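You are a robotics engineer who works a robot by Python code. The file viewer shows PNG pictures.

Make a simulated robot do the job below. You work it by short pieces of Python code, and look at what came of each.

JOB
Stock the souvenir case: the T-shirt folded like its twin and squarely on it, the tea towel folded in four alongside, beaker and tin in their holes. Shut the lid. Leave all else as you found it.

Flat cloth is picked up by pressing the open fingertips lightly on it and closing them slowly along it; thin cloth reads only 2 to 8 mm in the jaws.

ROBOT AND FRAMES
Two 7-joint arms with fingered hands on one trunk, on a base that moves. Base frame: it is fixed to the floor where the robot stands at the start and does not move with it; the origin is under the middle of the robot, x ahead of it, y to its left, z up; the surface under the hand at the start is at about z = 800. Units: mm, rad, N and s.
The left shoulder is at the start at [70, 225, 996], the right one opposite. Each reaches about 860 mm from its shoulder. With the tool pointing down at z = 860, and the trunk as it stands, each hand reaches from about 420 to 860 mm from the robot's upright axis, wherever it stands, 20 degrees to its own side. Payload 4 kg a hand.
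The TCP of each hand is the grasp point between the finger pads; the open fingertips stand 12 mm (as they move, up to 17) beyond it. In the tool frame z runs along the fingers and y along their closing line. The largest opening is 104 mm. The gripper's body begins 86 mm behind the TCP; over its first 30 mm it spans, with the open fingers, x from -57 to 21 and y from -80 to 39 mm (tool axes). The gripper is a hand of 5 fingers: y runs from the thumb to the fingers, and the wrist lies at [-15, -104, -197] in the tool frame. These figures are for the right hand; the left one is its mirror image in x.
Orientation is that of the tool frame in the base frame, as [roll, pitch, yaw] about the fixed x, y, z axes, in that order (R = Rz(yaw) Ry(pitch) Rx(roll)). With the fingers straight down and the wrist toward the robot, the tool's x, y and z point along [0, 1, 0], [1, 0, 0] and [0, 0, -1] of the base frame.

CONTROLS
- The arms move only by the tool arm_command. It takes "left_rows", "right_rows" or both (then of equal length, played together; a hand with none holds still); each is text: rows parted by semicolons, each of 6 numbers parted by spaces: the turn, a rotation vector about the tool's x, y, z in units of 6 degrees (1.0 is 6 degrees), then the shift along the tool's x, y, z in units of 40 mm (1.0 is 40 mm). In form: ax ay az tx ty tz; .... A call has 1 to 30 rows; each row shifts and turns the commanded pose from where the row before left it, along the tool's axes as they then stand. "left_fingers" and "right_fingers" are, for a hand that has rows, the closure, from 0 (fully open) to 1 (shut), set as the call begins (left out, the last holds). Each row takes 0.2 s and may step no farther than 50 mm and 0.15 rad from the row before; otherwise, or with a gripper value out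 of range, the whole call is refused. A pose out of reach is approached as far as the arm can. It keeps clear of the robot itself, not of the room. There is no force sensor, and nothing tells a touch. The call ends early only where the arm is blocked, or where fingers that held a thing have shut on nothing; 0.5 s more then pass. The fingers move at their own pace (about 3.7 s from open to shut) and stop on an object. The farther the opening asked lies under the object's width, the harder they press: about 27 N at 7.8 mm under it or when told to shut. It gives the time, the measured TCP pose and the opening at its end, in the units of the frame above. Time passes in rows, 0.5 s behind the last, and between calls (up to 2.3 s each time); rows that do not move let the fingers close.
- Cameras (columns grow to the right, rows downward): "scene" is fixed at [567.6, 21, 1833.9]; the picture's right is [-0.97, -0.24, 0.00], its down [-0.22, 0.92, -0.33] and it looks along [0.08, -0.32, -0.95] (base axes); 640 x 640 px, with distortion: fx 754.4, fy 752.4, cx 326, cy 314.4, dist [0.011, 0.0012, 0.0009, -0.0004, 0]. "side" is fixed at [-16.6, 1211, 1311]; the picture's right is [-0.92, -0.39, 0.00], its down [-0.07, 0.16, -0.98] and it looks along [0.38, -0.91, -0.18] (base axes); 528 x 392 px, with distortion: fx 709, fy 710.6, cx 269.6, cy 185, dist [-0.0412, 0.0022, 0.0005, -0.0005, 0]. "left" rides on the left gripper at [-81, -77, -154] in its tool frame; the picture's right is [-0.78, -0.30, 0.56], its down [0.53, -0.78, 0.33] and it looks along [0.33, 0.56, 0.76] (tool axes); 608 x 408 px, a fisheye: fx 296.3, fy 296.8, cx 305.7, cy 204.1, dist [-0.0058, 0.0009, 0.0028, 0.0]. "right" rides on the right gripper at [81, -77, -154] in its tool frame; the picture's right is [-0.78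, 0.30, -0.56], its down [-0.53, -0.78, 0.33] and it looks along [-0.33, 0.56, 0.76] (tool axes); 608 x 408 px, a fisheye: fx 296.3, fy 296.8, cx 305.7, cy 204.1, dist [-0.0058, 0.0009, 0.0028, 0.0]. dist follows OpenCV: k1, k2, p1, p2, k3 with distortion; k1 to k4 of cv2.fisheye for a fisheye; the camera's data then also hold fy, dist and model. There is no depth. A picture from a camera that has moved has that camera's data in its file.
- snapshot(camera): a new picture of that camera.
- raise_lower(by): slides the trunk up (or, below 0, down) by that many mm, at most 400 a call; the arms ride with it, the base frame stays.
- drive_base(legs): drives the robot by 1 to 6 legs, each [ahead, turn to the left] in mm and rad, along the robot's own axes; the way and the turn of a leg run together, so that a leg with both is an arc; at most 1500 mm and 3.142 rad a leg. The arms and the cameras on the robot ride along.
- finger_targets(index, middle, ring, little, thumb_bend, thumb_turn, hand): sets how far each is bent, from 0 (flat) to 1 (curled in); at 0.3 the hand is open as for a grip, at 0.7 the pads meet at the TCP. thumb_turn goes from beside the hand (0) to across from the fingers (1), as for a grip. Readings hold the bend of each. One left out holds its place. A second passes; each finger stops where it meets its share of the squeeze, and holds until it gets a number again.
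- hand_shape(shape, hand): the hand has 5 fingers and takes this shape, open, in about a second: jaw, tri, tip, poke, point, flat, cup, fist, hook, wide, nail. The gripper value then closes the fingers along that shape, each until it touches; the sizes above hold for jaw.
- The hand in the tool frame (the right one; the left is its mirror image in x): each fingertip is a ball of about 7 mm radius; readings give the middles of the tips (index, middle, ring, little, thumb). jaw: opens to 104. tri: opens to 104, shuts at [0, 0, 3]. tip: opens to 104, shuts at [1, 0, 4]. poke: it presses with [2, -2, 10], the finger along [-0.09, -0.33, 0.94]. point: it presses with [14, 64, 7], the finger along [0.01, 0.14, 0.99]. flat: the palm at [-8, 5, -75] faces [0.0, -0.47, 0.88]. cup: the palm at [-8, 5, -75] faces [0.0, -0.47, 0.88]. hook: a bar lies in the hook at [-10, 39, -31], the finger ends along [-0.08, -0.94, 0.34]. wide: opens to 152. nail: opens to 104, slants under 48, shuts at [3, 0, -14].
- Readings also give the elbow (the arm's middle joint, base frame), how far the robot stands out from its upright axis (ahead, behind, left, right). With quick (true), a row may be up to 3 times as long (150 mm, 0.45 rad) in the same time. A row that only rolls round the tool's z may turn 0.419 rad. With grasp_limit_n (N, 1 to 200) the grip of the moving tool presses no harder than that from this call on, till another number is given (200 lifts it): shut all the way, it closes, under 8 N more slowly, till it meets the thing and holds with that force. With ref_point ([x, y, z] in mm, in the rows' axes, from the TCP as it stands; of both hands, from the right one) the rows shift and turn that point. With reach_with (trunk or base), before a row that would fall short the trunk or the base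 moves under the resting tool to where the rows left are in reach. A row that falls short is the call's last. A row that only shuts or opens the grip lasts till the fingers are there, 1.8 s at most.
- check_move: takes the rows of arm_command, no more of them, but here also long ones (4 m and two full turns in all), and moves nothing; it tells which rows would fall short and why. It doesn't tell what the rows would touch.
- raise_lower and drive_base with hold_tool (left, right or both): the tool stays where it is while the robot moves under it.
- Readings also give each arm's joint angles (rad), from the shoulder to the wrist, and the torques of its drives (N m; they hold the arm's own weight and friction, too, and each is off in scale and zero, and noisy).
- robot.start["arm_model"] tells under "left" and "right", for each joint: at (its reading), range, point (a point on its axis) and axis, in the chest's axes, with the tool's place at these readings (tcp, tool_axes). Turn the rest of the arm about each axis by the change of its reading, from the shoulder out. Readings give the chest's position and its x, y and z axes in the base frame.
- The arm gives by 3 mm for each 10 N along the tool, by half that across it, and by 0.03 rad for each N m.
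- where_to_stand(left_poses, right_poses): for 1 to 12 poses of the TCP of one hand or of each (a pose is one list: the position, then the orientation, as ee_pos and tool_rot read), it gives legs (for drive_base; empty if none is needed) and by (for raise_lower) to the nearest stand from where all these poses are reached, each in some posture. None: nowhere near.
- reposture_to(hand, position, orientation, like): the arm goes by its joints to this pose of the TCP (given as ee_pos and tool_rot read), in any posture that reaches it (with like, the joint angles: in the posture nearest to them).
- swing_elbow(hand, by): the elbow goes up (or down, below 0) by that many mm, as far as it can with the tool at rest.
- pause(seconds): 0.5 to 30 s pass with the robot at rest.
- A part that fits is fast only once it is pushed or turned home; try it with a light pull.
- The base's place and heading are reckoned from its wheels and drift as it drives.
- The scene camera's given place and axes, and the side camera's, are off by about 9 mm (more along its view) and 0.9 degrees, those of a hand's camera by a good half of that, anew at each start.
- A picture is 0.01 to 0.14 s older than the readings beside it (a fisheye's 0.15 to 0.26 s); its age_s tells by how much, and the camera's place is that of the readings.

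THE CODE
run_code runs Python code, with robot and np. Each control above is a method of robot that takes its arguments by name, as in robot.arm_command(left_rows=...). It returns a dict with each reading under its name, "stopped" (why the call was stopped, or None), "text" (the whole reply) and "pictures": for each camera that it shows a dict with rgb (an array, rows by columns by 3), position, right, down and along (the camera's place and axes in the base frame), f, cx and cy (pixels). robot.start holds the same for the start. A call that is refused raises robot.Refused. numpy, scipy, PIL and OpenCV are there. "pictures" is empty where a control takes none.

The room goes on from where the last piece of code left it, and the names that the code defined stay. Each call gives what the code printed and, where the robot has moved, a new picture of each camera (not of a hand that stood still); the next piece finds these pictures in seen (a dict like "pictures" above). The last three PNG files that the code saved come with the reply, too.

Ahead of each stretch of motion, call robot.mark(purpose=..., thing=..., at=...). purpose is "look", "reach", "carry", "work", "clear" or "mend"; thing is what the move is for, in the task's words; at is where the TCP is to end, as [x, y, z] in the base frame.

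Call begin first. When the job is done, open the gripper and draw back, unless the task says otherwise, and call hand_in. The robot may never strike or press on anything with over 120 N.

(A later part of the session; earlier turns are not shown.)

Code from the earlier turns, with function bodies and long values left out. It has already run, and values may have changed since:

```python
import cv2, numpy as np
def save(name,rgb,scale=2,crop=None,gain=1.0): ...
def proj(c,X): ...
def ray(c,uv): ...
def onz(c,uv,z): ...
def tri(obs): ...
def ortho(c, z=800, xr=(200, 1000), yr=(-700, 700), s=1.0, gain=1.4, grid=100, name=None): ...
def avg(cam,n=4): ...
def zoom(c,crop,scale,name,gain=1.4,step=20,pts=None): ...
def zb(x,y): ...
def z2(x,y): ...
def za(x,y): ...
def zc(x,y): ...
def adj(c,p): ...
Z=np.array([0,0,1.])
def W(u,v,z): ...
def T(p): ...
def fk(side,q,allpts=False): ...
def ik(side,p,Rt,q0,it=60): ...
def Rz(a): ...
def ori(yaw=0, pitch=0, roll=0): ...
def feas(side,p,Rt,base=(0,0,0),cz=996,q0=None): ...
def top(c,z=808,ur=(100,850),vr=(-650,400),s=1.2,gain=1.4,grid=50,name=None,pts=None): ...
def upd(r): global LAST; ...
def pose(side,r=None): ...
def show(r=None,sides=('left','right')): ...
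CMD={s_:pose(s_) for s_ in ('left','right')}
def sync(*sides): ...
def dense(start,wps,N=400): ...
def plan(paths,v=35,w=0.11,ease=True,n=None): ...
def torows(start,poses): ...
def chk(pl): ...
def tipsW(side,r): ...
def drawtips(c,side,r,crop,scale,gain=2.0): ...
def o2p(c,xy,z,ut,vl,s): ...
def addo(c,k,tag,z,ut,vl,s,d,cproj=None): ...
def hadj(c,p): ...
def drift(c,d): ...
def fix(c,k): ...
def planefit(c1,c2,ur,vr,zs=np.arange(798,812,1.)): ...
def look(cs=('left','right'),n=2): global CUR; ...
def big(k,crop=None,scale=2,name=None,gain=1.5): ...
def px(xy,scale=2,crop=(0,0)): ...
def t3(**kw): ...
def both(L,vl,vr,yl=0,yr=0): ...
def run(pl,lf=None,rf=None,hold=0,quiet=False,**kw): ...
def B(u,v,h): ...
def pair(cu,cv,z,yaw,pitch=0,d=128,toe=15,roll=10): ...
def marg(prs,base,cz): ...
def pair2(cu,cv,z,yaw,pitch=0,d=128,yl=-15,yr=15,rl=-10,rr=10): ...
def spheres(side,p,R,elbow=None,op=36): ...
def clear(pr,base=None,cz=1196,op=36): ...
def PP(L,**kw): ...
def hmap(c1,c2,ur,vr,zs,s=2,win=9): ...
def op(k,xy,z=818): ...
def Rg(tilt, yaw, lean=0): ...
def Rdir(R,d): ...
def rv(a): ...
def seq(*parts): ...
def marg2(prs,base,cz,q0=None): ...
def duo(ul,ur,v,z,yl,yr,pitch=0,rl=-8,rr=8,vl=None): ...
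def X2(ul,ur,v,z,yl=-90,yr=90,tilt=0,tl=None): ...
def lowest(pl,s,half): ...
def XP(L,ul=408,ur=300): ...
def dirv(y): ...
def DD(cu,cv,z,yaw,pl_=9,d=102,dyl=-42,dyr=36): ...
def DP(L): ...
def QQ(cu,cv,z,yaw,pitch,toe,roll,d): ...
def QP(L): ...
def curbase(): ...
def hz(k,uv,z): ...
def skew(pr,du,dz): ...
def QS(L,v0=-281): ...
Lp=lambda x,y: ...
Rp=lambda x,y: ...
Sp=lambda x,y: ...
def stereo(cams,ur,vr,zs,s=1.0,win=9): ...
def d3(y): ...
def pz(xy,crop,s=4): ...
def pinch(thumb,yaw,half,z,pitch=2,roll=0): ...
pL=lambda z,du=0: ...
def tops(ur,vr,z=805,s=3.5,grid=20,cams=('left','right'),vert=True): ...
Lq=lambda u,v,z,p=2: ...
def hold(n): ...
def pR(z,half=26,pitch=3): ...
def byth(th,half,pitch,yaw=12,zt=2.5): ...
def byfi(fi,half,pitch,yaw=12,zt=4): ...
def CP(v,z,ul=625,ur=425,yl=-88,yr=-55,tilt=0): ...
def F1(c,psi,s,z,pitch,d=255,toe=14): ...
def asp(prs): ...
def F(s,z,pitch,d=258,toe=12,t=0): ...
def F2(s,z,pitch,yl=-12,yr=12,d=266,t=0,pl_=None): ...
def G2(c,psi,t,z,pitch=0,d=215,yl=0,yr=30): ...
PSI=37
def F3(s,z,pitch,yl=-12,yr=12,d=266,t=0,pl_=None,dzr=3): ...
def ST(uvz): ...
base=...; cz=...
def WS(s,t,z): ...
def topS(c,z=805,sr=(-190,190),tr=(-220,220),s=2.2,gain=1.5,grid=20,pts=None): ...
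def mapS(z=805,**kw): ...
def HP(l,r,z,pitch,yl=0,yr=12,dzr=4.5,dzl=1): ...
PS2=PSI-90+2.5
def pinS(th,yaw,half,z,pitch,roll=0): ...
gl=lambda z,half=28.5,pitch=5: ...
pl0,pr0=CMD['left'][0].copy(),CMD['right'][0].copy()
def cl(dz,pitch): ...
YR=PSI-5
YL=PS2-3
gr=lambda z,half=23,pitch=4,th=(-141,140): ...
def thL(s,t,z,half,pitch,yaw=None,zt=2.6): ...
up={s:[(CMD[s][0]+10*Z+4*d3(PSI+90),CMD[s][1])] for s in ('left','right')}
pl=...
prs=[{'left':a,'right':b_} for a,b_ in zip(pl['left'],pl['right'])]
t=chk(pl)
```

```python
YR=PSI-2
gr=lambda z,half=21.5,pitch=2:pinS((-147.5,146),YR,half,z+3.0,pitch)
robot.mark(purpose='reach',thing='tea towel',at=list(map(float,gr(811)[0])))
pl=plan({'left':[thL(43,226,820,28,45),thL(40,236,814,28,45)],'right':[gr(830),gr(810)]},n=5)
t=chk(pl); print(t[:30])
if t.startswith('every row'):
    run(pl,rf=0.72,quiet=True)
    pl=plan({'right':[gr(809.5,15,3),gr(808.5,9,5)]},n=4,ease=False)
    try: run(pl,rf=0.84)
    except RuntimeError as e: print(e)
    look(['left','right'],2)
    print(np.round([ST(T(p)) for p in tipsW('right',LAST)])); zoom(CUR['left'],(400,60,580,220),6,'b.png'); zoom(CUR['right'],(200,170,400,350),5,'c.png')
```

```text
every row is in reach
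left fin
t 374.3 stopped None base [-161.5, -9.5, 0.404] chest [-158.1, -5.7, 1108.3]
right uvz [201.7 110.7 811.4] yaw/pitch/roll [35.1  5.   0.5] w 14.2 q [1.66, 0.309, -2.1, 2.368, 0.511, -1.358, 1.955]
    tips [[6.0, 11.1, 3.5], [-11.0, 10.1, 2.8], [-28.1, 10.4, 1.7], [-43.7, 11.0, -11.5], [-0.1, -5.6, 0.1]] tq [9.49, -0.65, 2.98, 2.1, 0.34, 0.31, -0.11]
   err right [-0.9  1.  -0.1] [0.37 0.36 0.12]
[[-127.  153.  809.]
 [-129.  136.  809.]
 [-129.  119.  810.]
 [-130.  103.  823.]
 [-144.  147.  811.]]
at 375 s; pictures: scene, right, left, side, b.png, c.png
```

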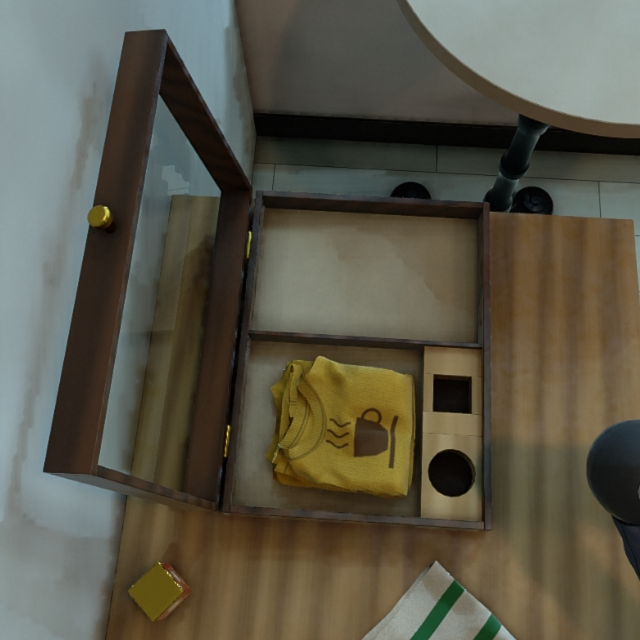

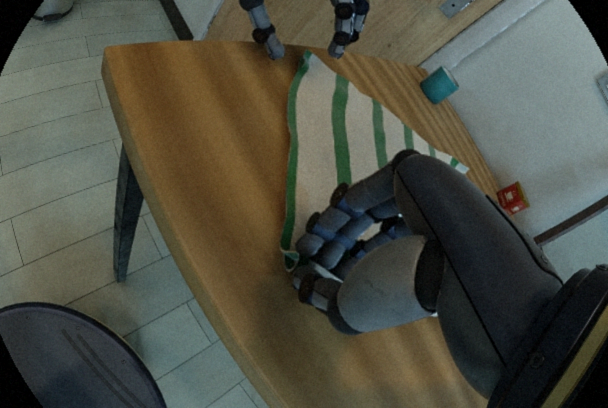

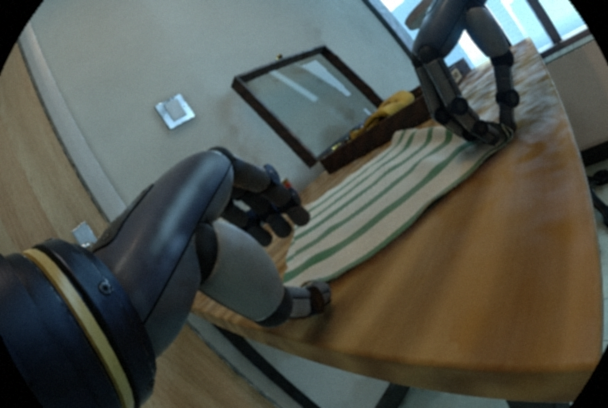

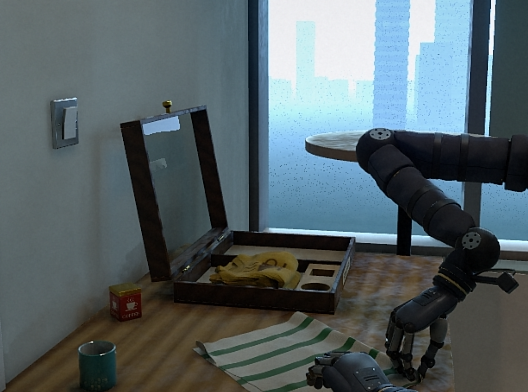

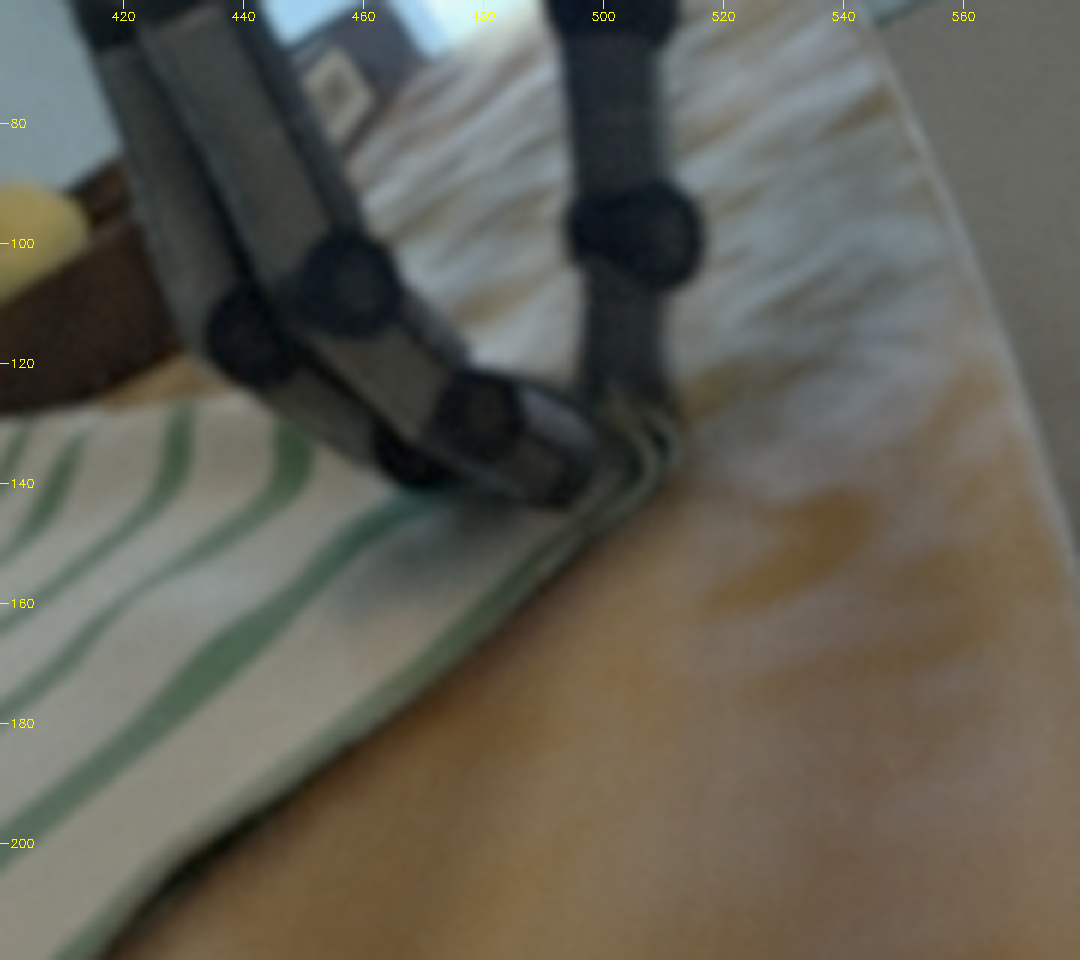

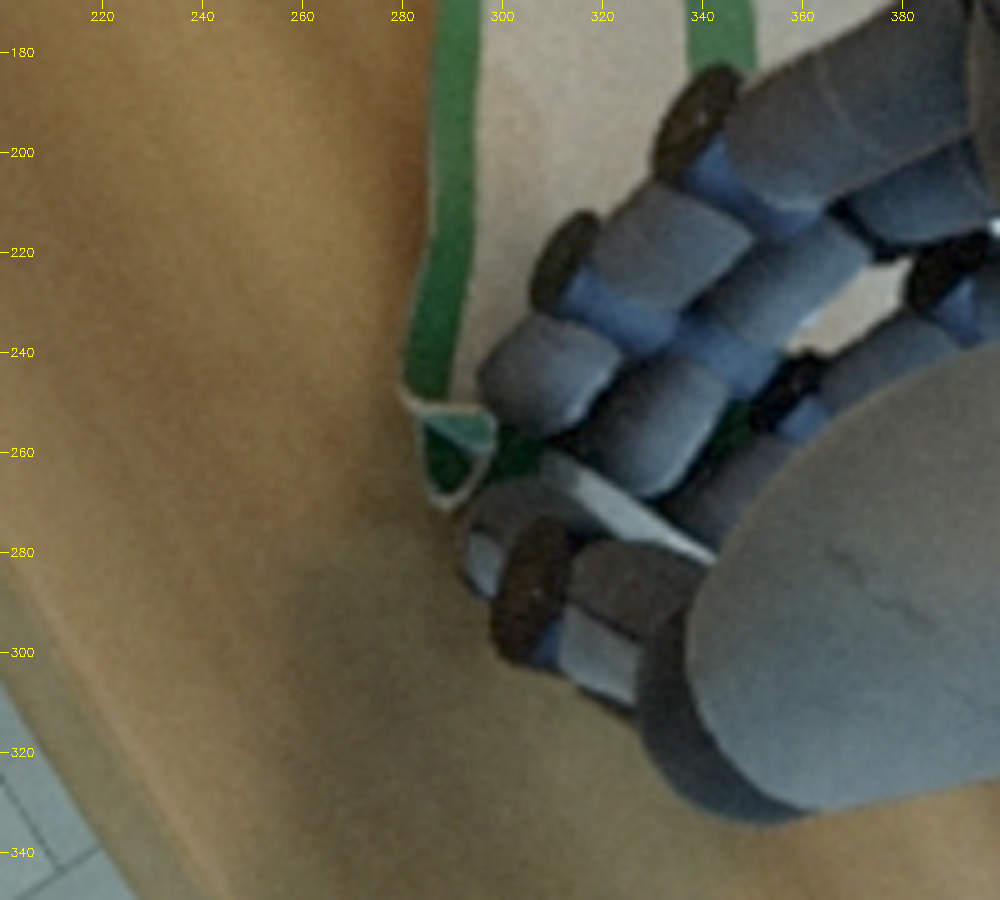

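```python
try: run({'right':[CMD['right']]*3},rf=1,quiet=True)
except RuntimeError as e: print(e)
robot.mark(purpose='work',thing='tea towel',at=list(map(float,WS(-98,160,955))))
pl=plan({'right':[(WS(-133,149,850),ori(YR,5)),(WS(-98,160,955),ori(YR-5,8))]},v=24)
t=chk(pl); print(t[:30],[clear({'left':CMD['left'],'right':x},base,cz,28)[0] for x in pl['right']])
if t.startswith('every row'):
    run(pl,rf=1)
    look(['left','right','side'],2)
    big('left',name='b.png'); big('right',name='c.png'); big('side',crop=(150,230,480,392),scale=3,name='a.png',gain=1.8)
```

```text
every row is in reach
right fi [124, 121, 119, 116, 115, 114, 113, 112, 111]
t 378.2 stopped None base [-161.5, -9.5, 0.404] chest [-158.0, -5.5, 1107.5]
right uvz [225.4 145.8 951.9] yaw/pitch/roll [30.1  7.5  0.2] w 4.5 q [1.955, 0.297, -1.78, 2.311, 1.002, -1.396, 1.841]
    tips [[2.2, 8.8, 1.9], [-10.5, 6.9, 3.7], [-27.6, 3.1, 0.4], [-43.6, 4.3, -11.7], [-1.5, -3.1, 0.1]] tq [12.04, 0.53, 6.12, -1.6, -0.89, -0.28, 0.0]
   err right [-0.8  0.3 -3.1] [-0.21  0.5   0.14]
at 378 s; pictures: scene, right, side, b.png, c.png, a.png
```

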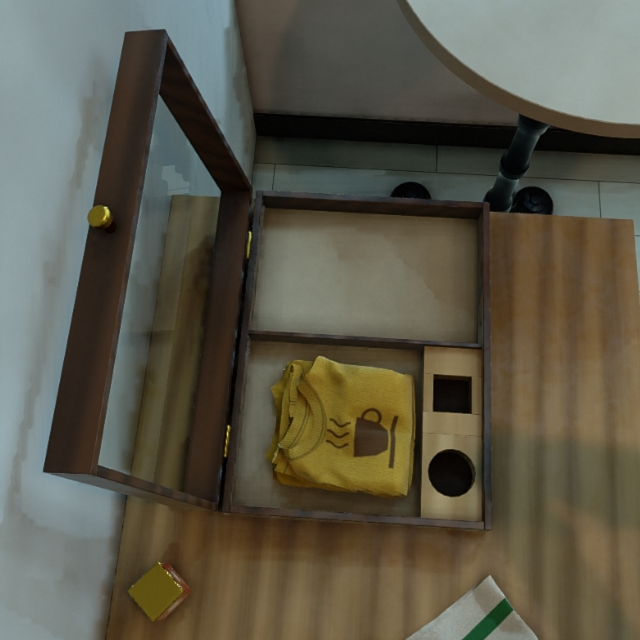

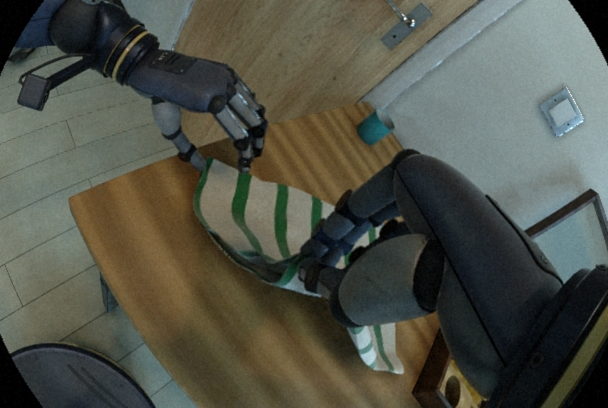

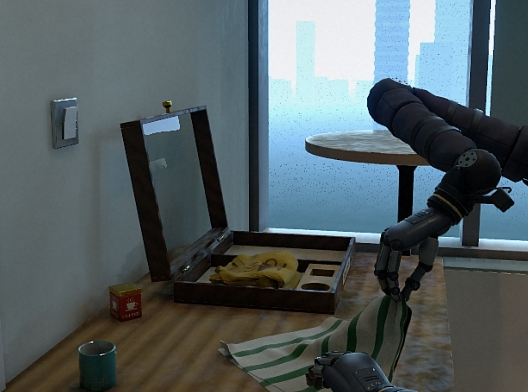

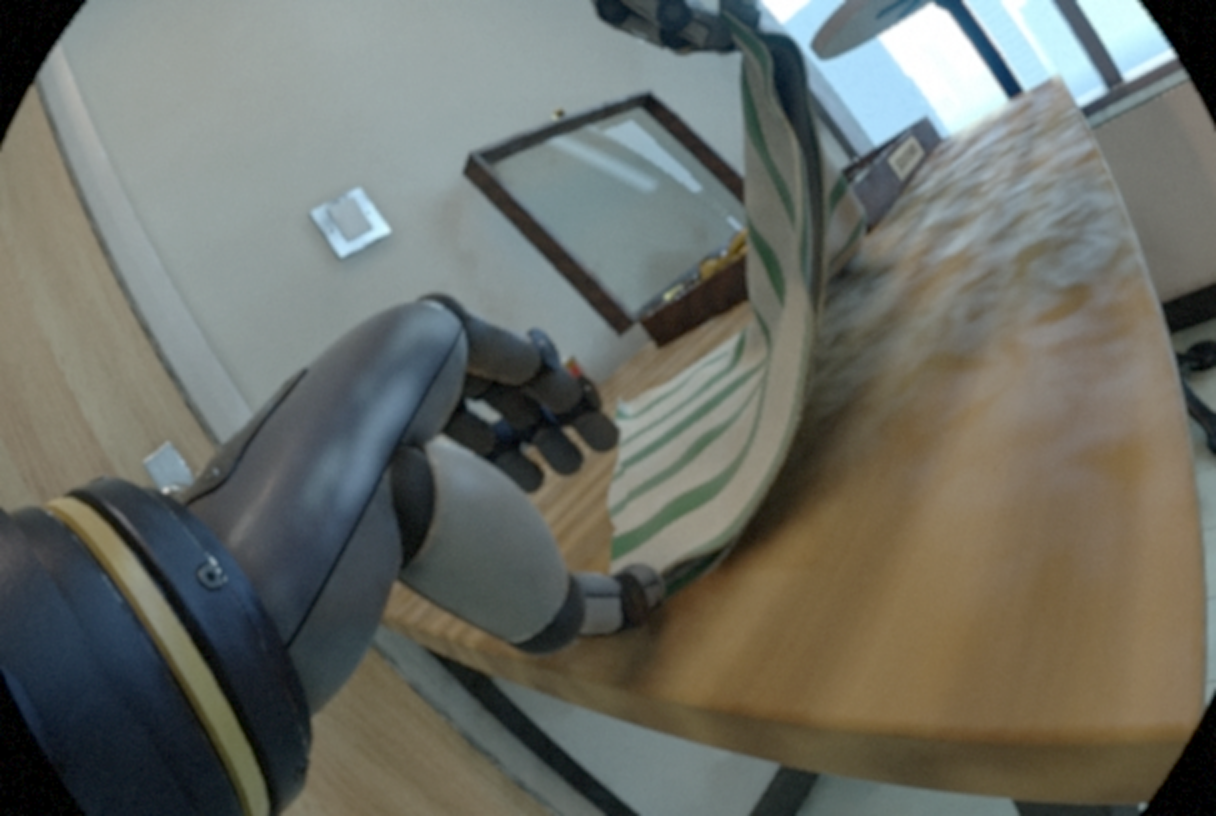

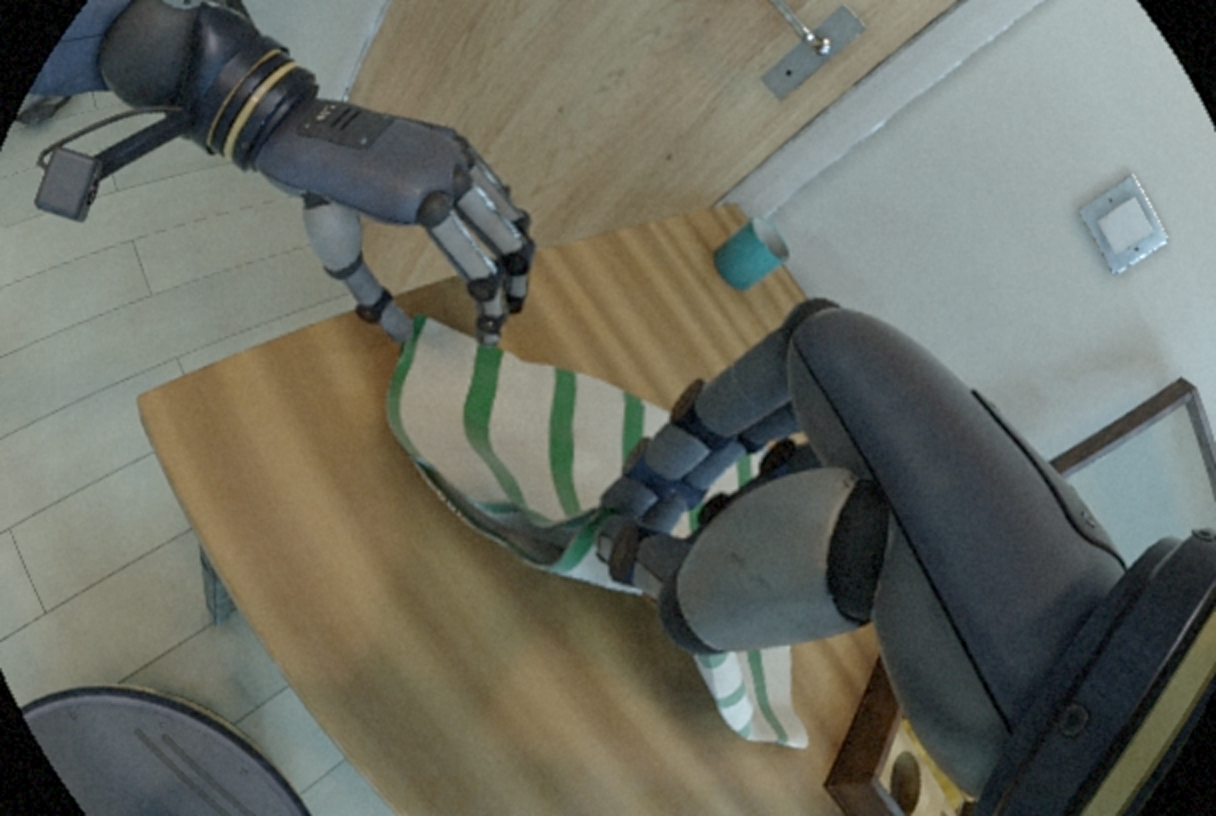

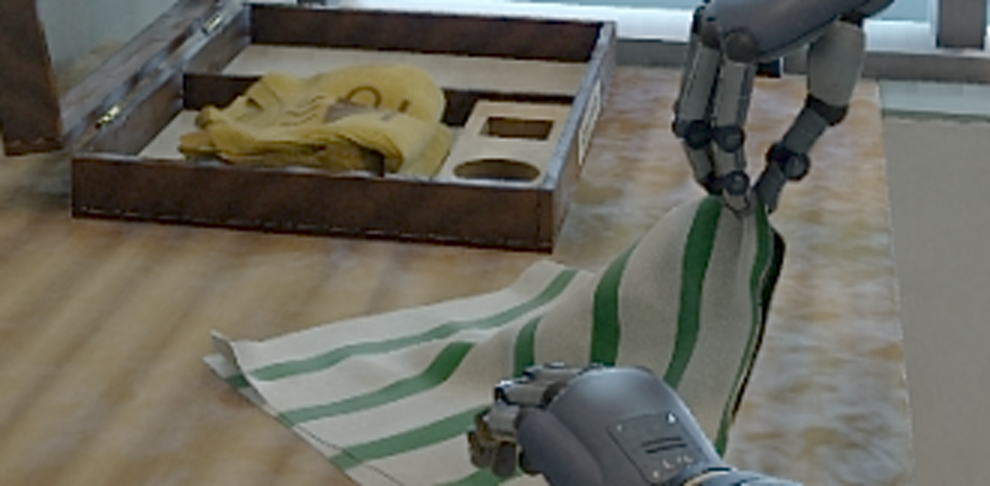

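```python
def curve3(LP,RP):
    LP=np.array([px(p) for p in LP]); dl=np.vstack([np.linspace(a,b_,25) for a,b_ in zip(LP,LP[1:])])
    for r in RP:
        best=min(((tri([(CUR['left'],l),(CUR['right'],px(r))]),tuple(l)) for l in dl),key=lambda x:x[0][1][0])
        print(r,ST(T(best[0][0])),best[0][1],np.round(best[1]))
curve3([(630,615),(665,598),(700,578),(740,540),(775,485),(800,420),(815,340),(825,260),(820,160),(805,70)],[(415,317),(400,360),(388,400),(395,435),(415,465),(450,510),(500,545),(550,570)])
for p in [(415,317),(400,360),(388,400),(490,347),(565,368)]: print(ST(hz('right',px(p),805)))
zoom(CUR['right'],(170,130,320,300),6,'c.png'); zoom(CUR['left'],(280,150,440,330),6,'b.png')
```

```text
(415, 317) [ 54.8 232.1 803.7] [4.6, 4.6] [314. 307.]
(400, 360) [ 29.6 229.2 799.6] [0.0, 0.0] [342. 293.]
(388, 400) [ -4.9 227.2 809.7] [0.1, 0.1] [379. 255.]
(395, 435) [-32.2 218.6 827.1] [0.0, 0.0] [400. 204.]
(415, 465) [-52.9 207.5 846.9] [0.0, 0.0] [409. 156.]
(450, 510) [-95.5 203.1 910.4] [0.1, 0.1] [402.  36.]
(500, 545) [-101.7  183.8  914. ] [0.2, 0.2] [402.  34.]
(550, 570) [-85.8 141.7 871.8] [0.0, 0.0] [410.  98.]
[ 59.6 232.5 805. ]
[ 25.8 229.7 805. ]
[ -2.1 226.7 805. ]
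[ 67.7 180.5 805. ]
[ 83.7 125.7 805. ]
at 378 s; pictures: c.png, b.png
```

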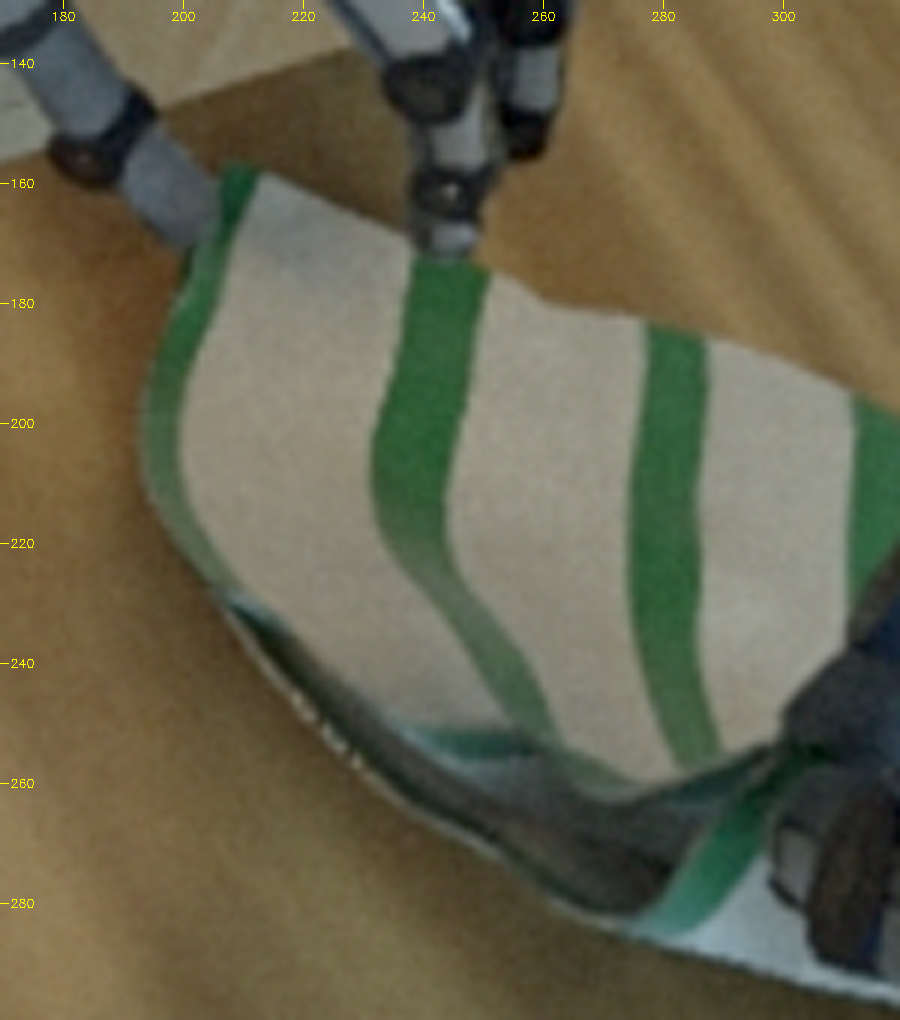

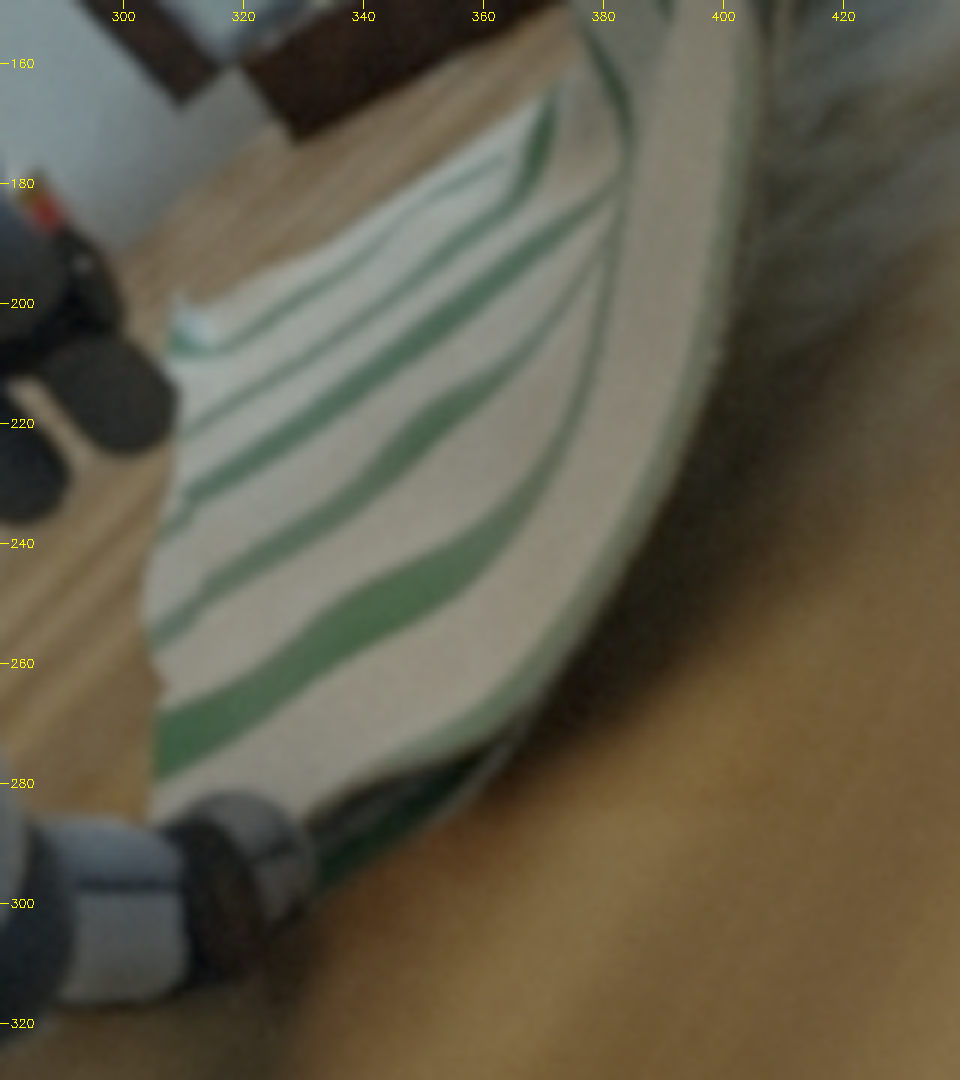

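```python
robot.mark(purpose='reach',thing='tea towel',at=list(map(float,thL(32,212,820,33,45)[0])))
pl=seq(({'left':[thL(32,250,812,33,45),thL(-25,246,810.5,33,45),thL(-38,228,810.5,33,45),thL(-37,200,810.5,33,45)]},dict(v=22)))
t=chk(pl); print(t[:30],len(pl['left']),[clear({'right':CMD['right'],'left':x},base,cz,33)[0] for x in pl['left']])
if t.startswith('every row'):
    run(pl,lf=0.5)
    look(['left','right'],2)
    print(ST(T(tipsW('left',LAST)[4]))); big('left',name='b.png'); big('right',name='c.png')
```

```text
every row is in reach
left fin 8 [107, 104, 94, 81, 67, 54, 45, 42]
t 380.5 stopped None base [-161.6, -9.5, 0.404] chest [-157.7, -5.6, 1107.5]
left uvz [263.1 196.6 835.7] yaw/pitch/roll [-53.7  45.1   0. ] w 51.5 q [0.37, 0.983, -0.815, 2.026, 2.244, -0.353, -1.358]
    tips [[-5.6, 32.7, 4.0], [11.3, 32.2, 3.5], [28.1, 33.0, 1.5], [41.8, 36.1, -12.2], [-0.4, -34.2, 2.8]] tq [8.65, 6.39, 5.57, 3.05, 0.47, 0.13, 0.09]
   err left [ 0.8 -2.1 -1.3] [-0.09 -0.09 -0.19]
[-37.9 200.8 809.5]
at 381 s; pictures: scene, left, side, b.png, c.png
```

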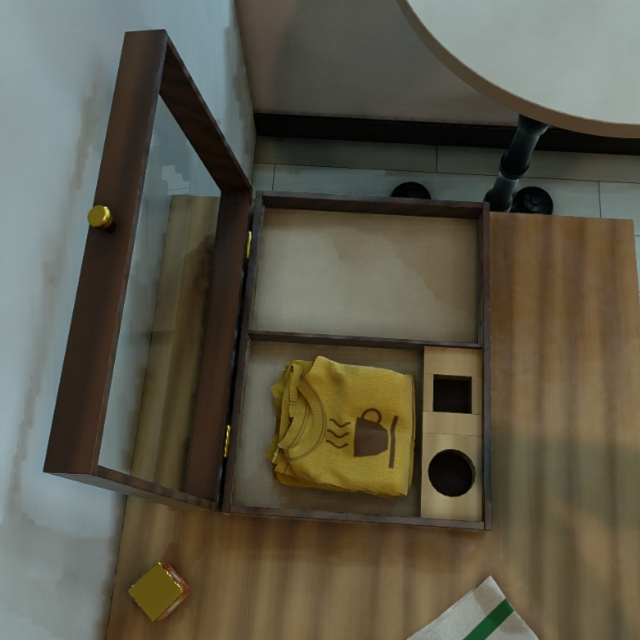

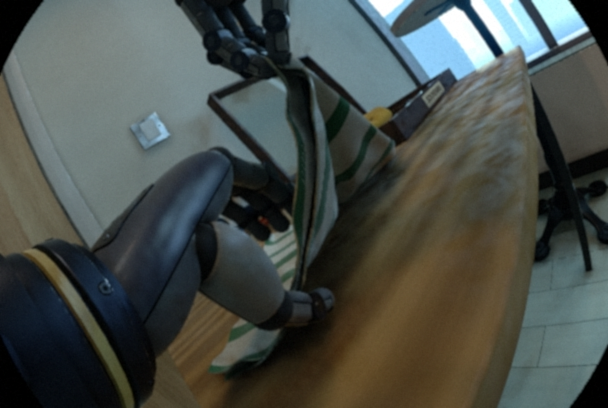

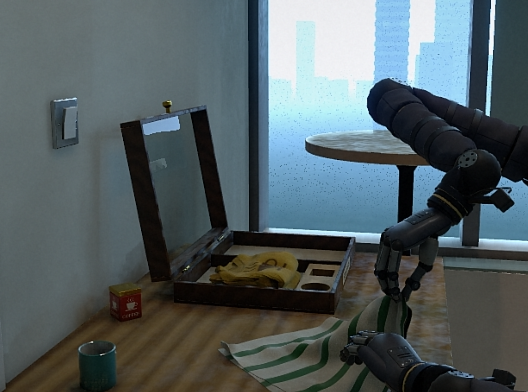

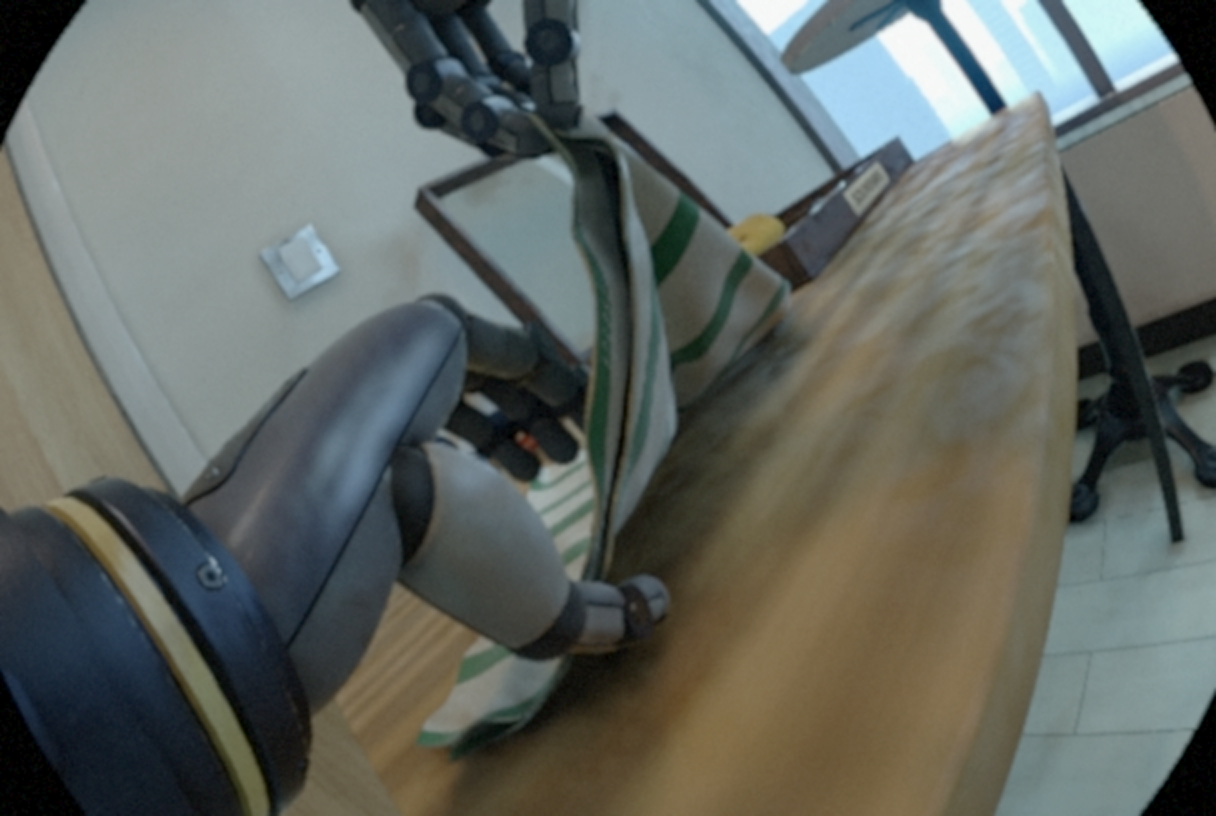

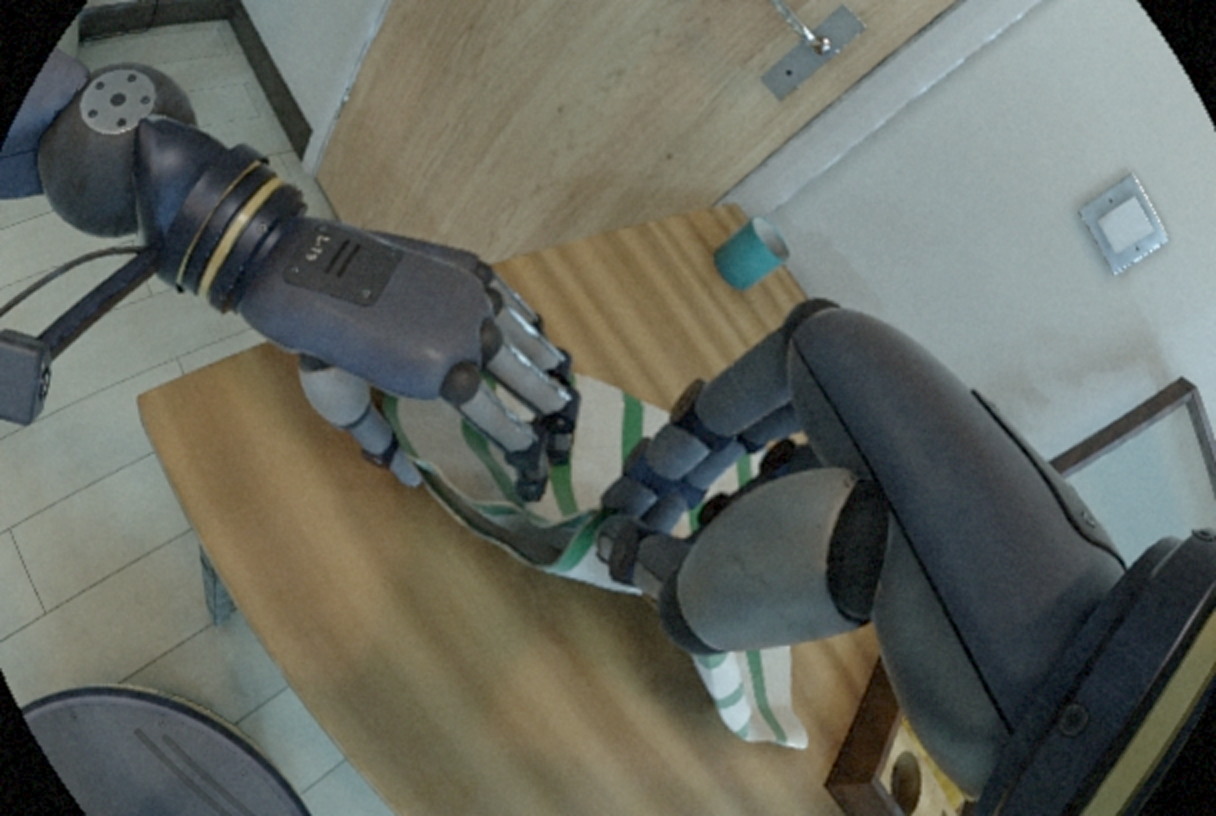

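```python
pl=plan({'left':[thL(-10,204,811.5,27,45),thL(28,209,817,22,45)]},n=7)
t=chk(pl); print(t[:30])
if t.startswith('every row'):
    run(pl,lf=0.7)
    look(['left','right'],2)
    print(ST(T(tipsW('left',LAST)[4]))); zoom(CUR['right'],(160,110,320,300),5,'c.png'); zoom(CUR['left'],(220,130,420,360),4,'b.png')
```

```text
every row is in reach
left fin
t 382.3 stopped None base [-161.5, -9.5, 0.404] chest [-157.6, -5.6, 1107.5]
left uvz [305.2 249.1 834.5] yaw/pitch/roll [-53.8  45.2   0. ] w 33.0 q [0.415, 0.939, -0.721, 1.817, 2.351, -0.555, -1.438]
    tips [[-6.0, 22.1, 3.5], [11.5, 23.3, 3.8], [28.0, 24.0, 0.9], [42.8, 24.7, -12.9], [-0.3, -22.6, 1.9]] tq [9.98, 7.52, 5.73, 3.01, 0.72, 0.05, 0.17]
   err left [ 1.  -2.2 -1.2] [-0.13 -0.13 -0.3 ]
[ 27.3 209.8 817.1]
at 382 s; pictures: scene, left, side, c.png, b.png
```

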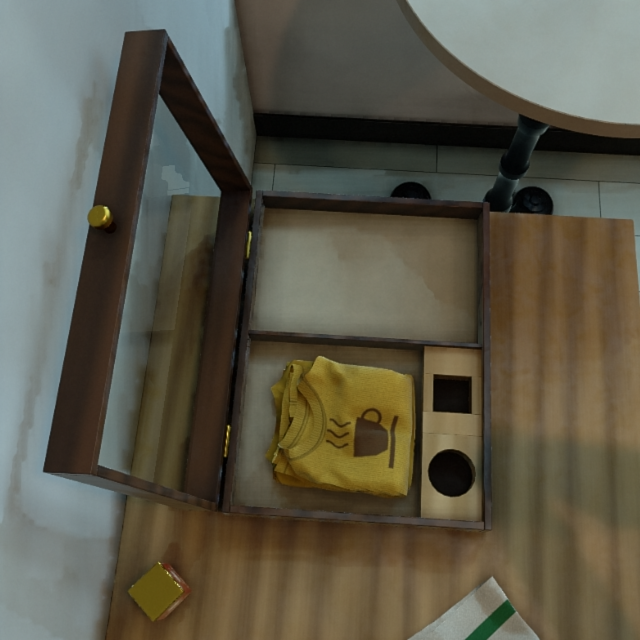

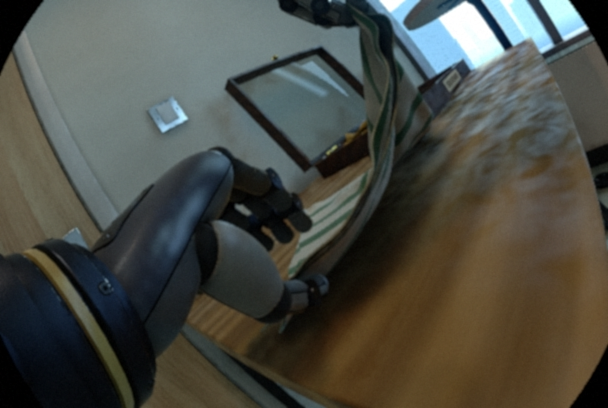

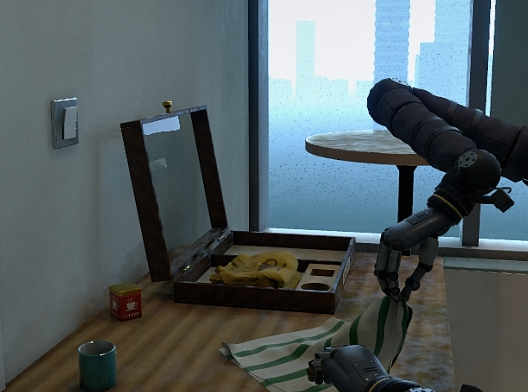

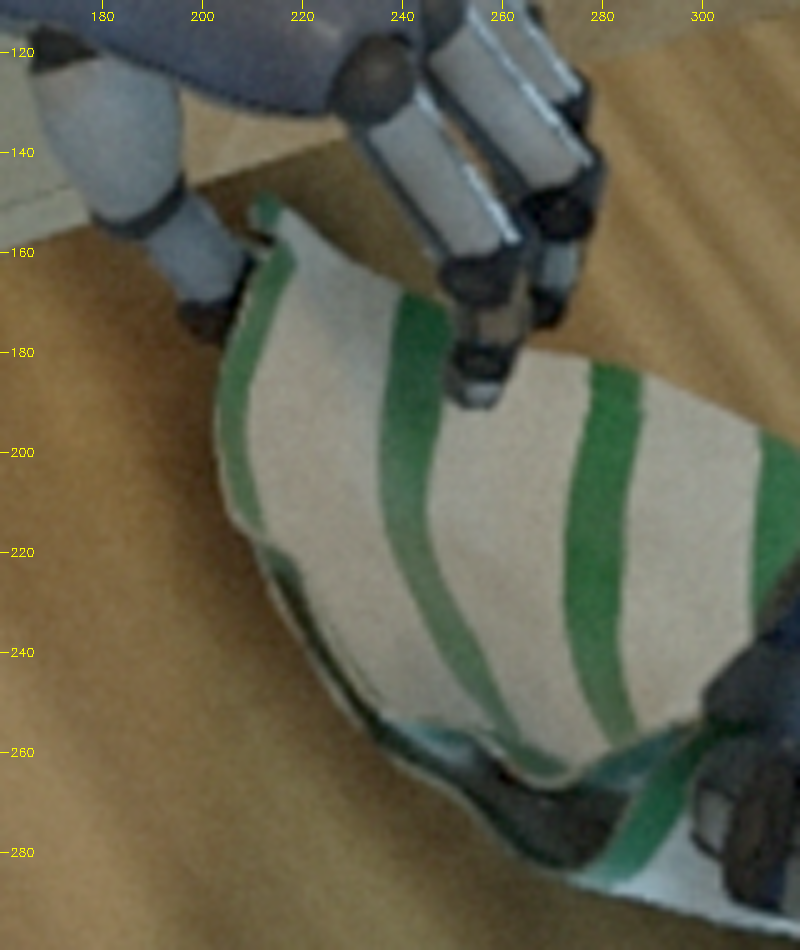

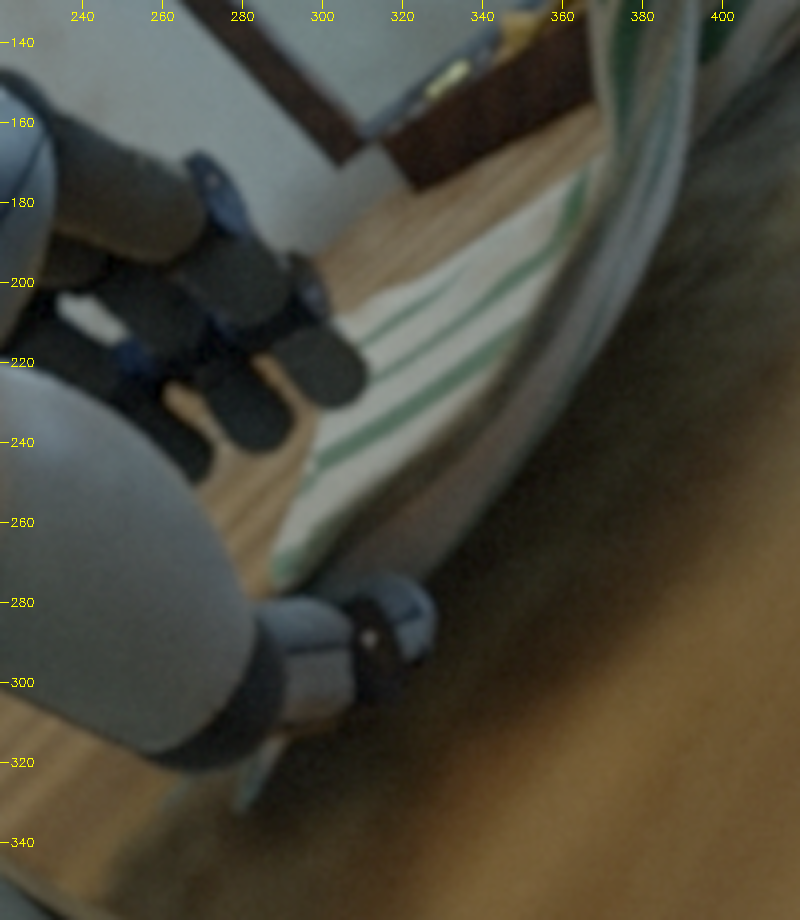

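```python
th=tipsW('left',LAST)[4]; print(proj(CUR['right'],th),proj(CUR['left'],th))
for l in [(261,331),(280,332)]:
    X=t3(left=l,right=(211,149)); print(ST(X[0]),X[1])
for z in (805,815,825): print(z,ST(hz('right',(211,149),z)),ST(hz('right',(243,168),z)),ST(hz('right',(206,178),z)))
print(ST(hz('left',(280,332),803)))
```

```text
[218.602527   181.08587213] [313.83118165 282.21433278]
[ 67.5 233.8 814. ] [0.1, 0.1]
[ 62.7 232.4 810. ] [6.0, 6.0]
805 [ 75.4 233.  805. ] [ 73.6 184.7 805. ] [ 31.8 223.3 805. ]
815 [ 66.4 233.7 815. ] [ 64.6 187.1 815. ] [ 24.4 224.4 815. ]
825 [ 57.5 234.4 825. ] [ 55.8 189.5 825. ] [ 17.  225.5 825. ]
[ 63.2 225.3 803. ]
at 382 s; pictures: none, as the robot has not moved
```

```python
a=plan({'left':[thL(48,212,819,22,45)]},n=2,ease=False); run(a,quiet=True)
pl=plan({'left':[thL(49,212.5,819.5,6,45,zt=1)]},n=4,ease=False)
try: run(pl,lf=1,hold=3)
except RuntimeError as e: print(e)
look(['left','right'],2)
zoom(CUR['right'],(160,110,320,300),5,'c.png'); zoom(CUR['left'],(220,130,420,360),4,'b.png')
```

```text
t 385.2 stopped None base [-161.5, -9.5, 0.404] chest [-157.7, -5.6, 1107.4]
left uvz [313.3 272.3 823.9] yaw/pitch/roll [-53.7  45.1   0. ] w 0.0 q [0.4, 0.918, -0.672, 1.728, 2.379, -0.642, -1.491]
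    tips [[-6.1, 4.1, 5.5], [11.1, -0.3, 3.8], [28.5, 0.6, -0.6], [42.6, 2.5, -12.2], [-0.2, -9.2, 3.4]] tq [11.32, 7.29, 5.39, 3.11, 0.73, 0.1, 0.13]
   err left [ 0.5 -2.6 -1.8] [-0.09 -0.09 -0.19]
at 385 s; pictures: scene, left, side, c.png, b.png
```

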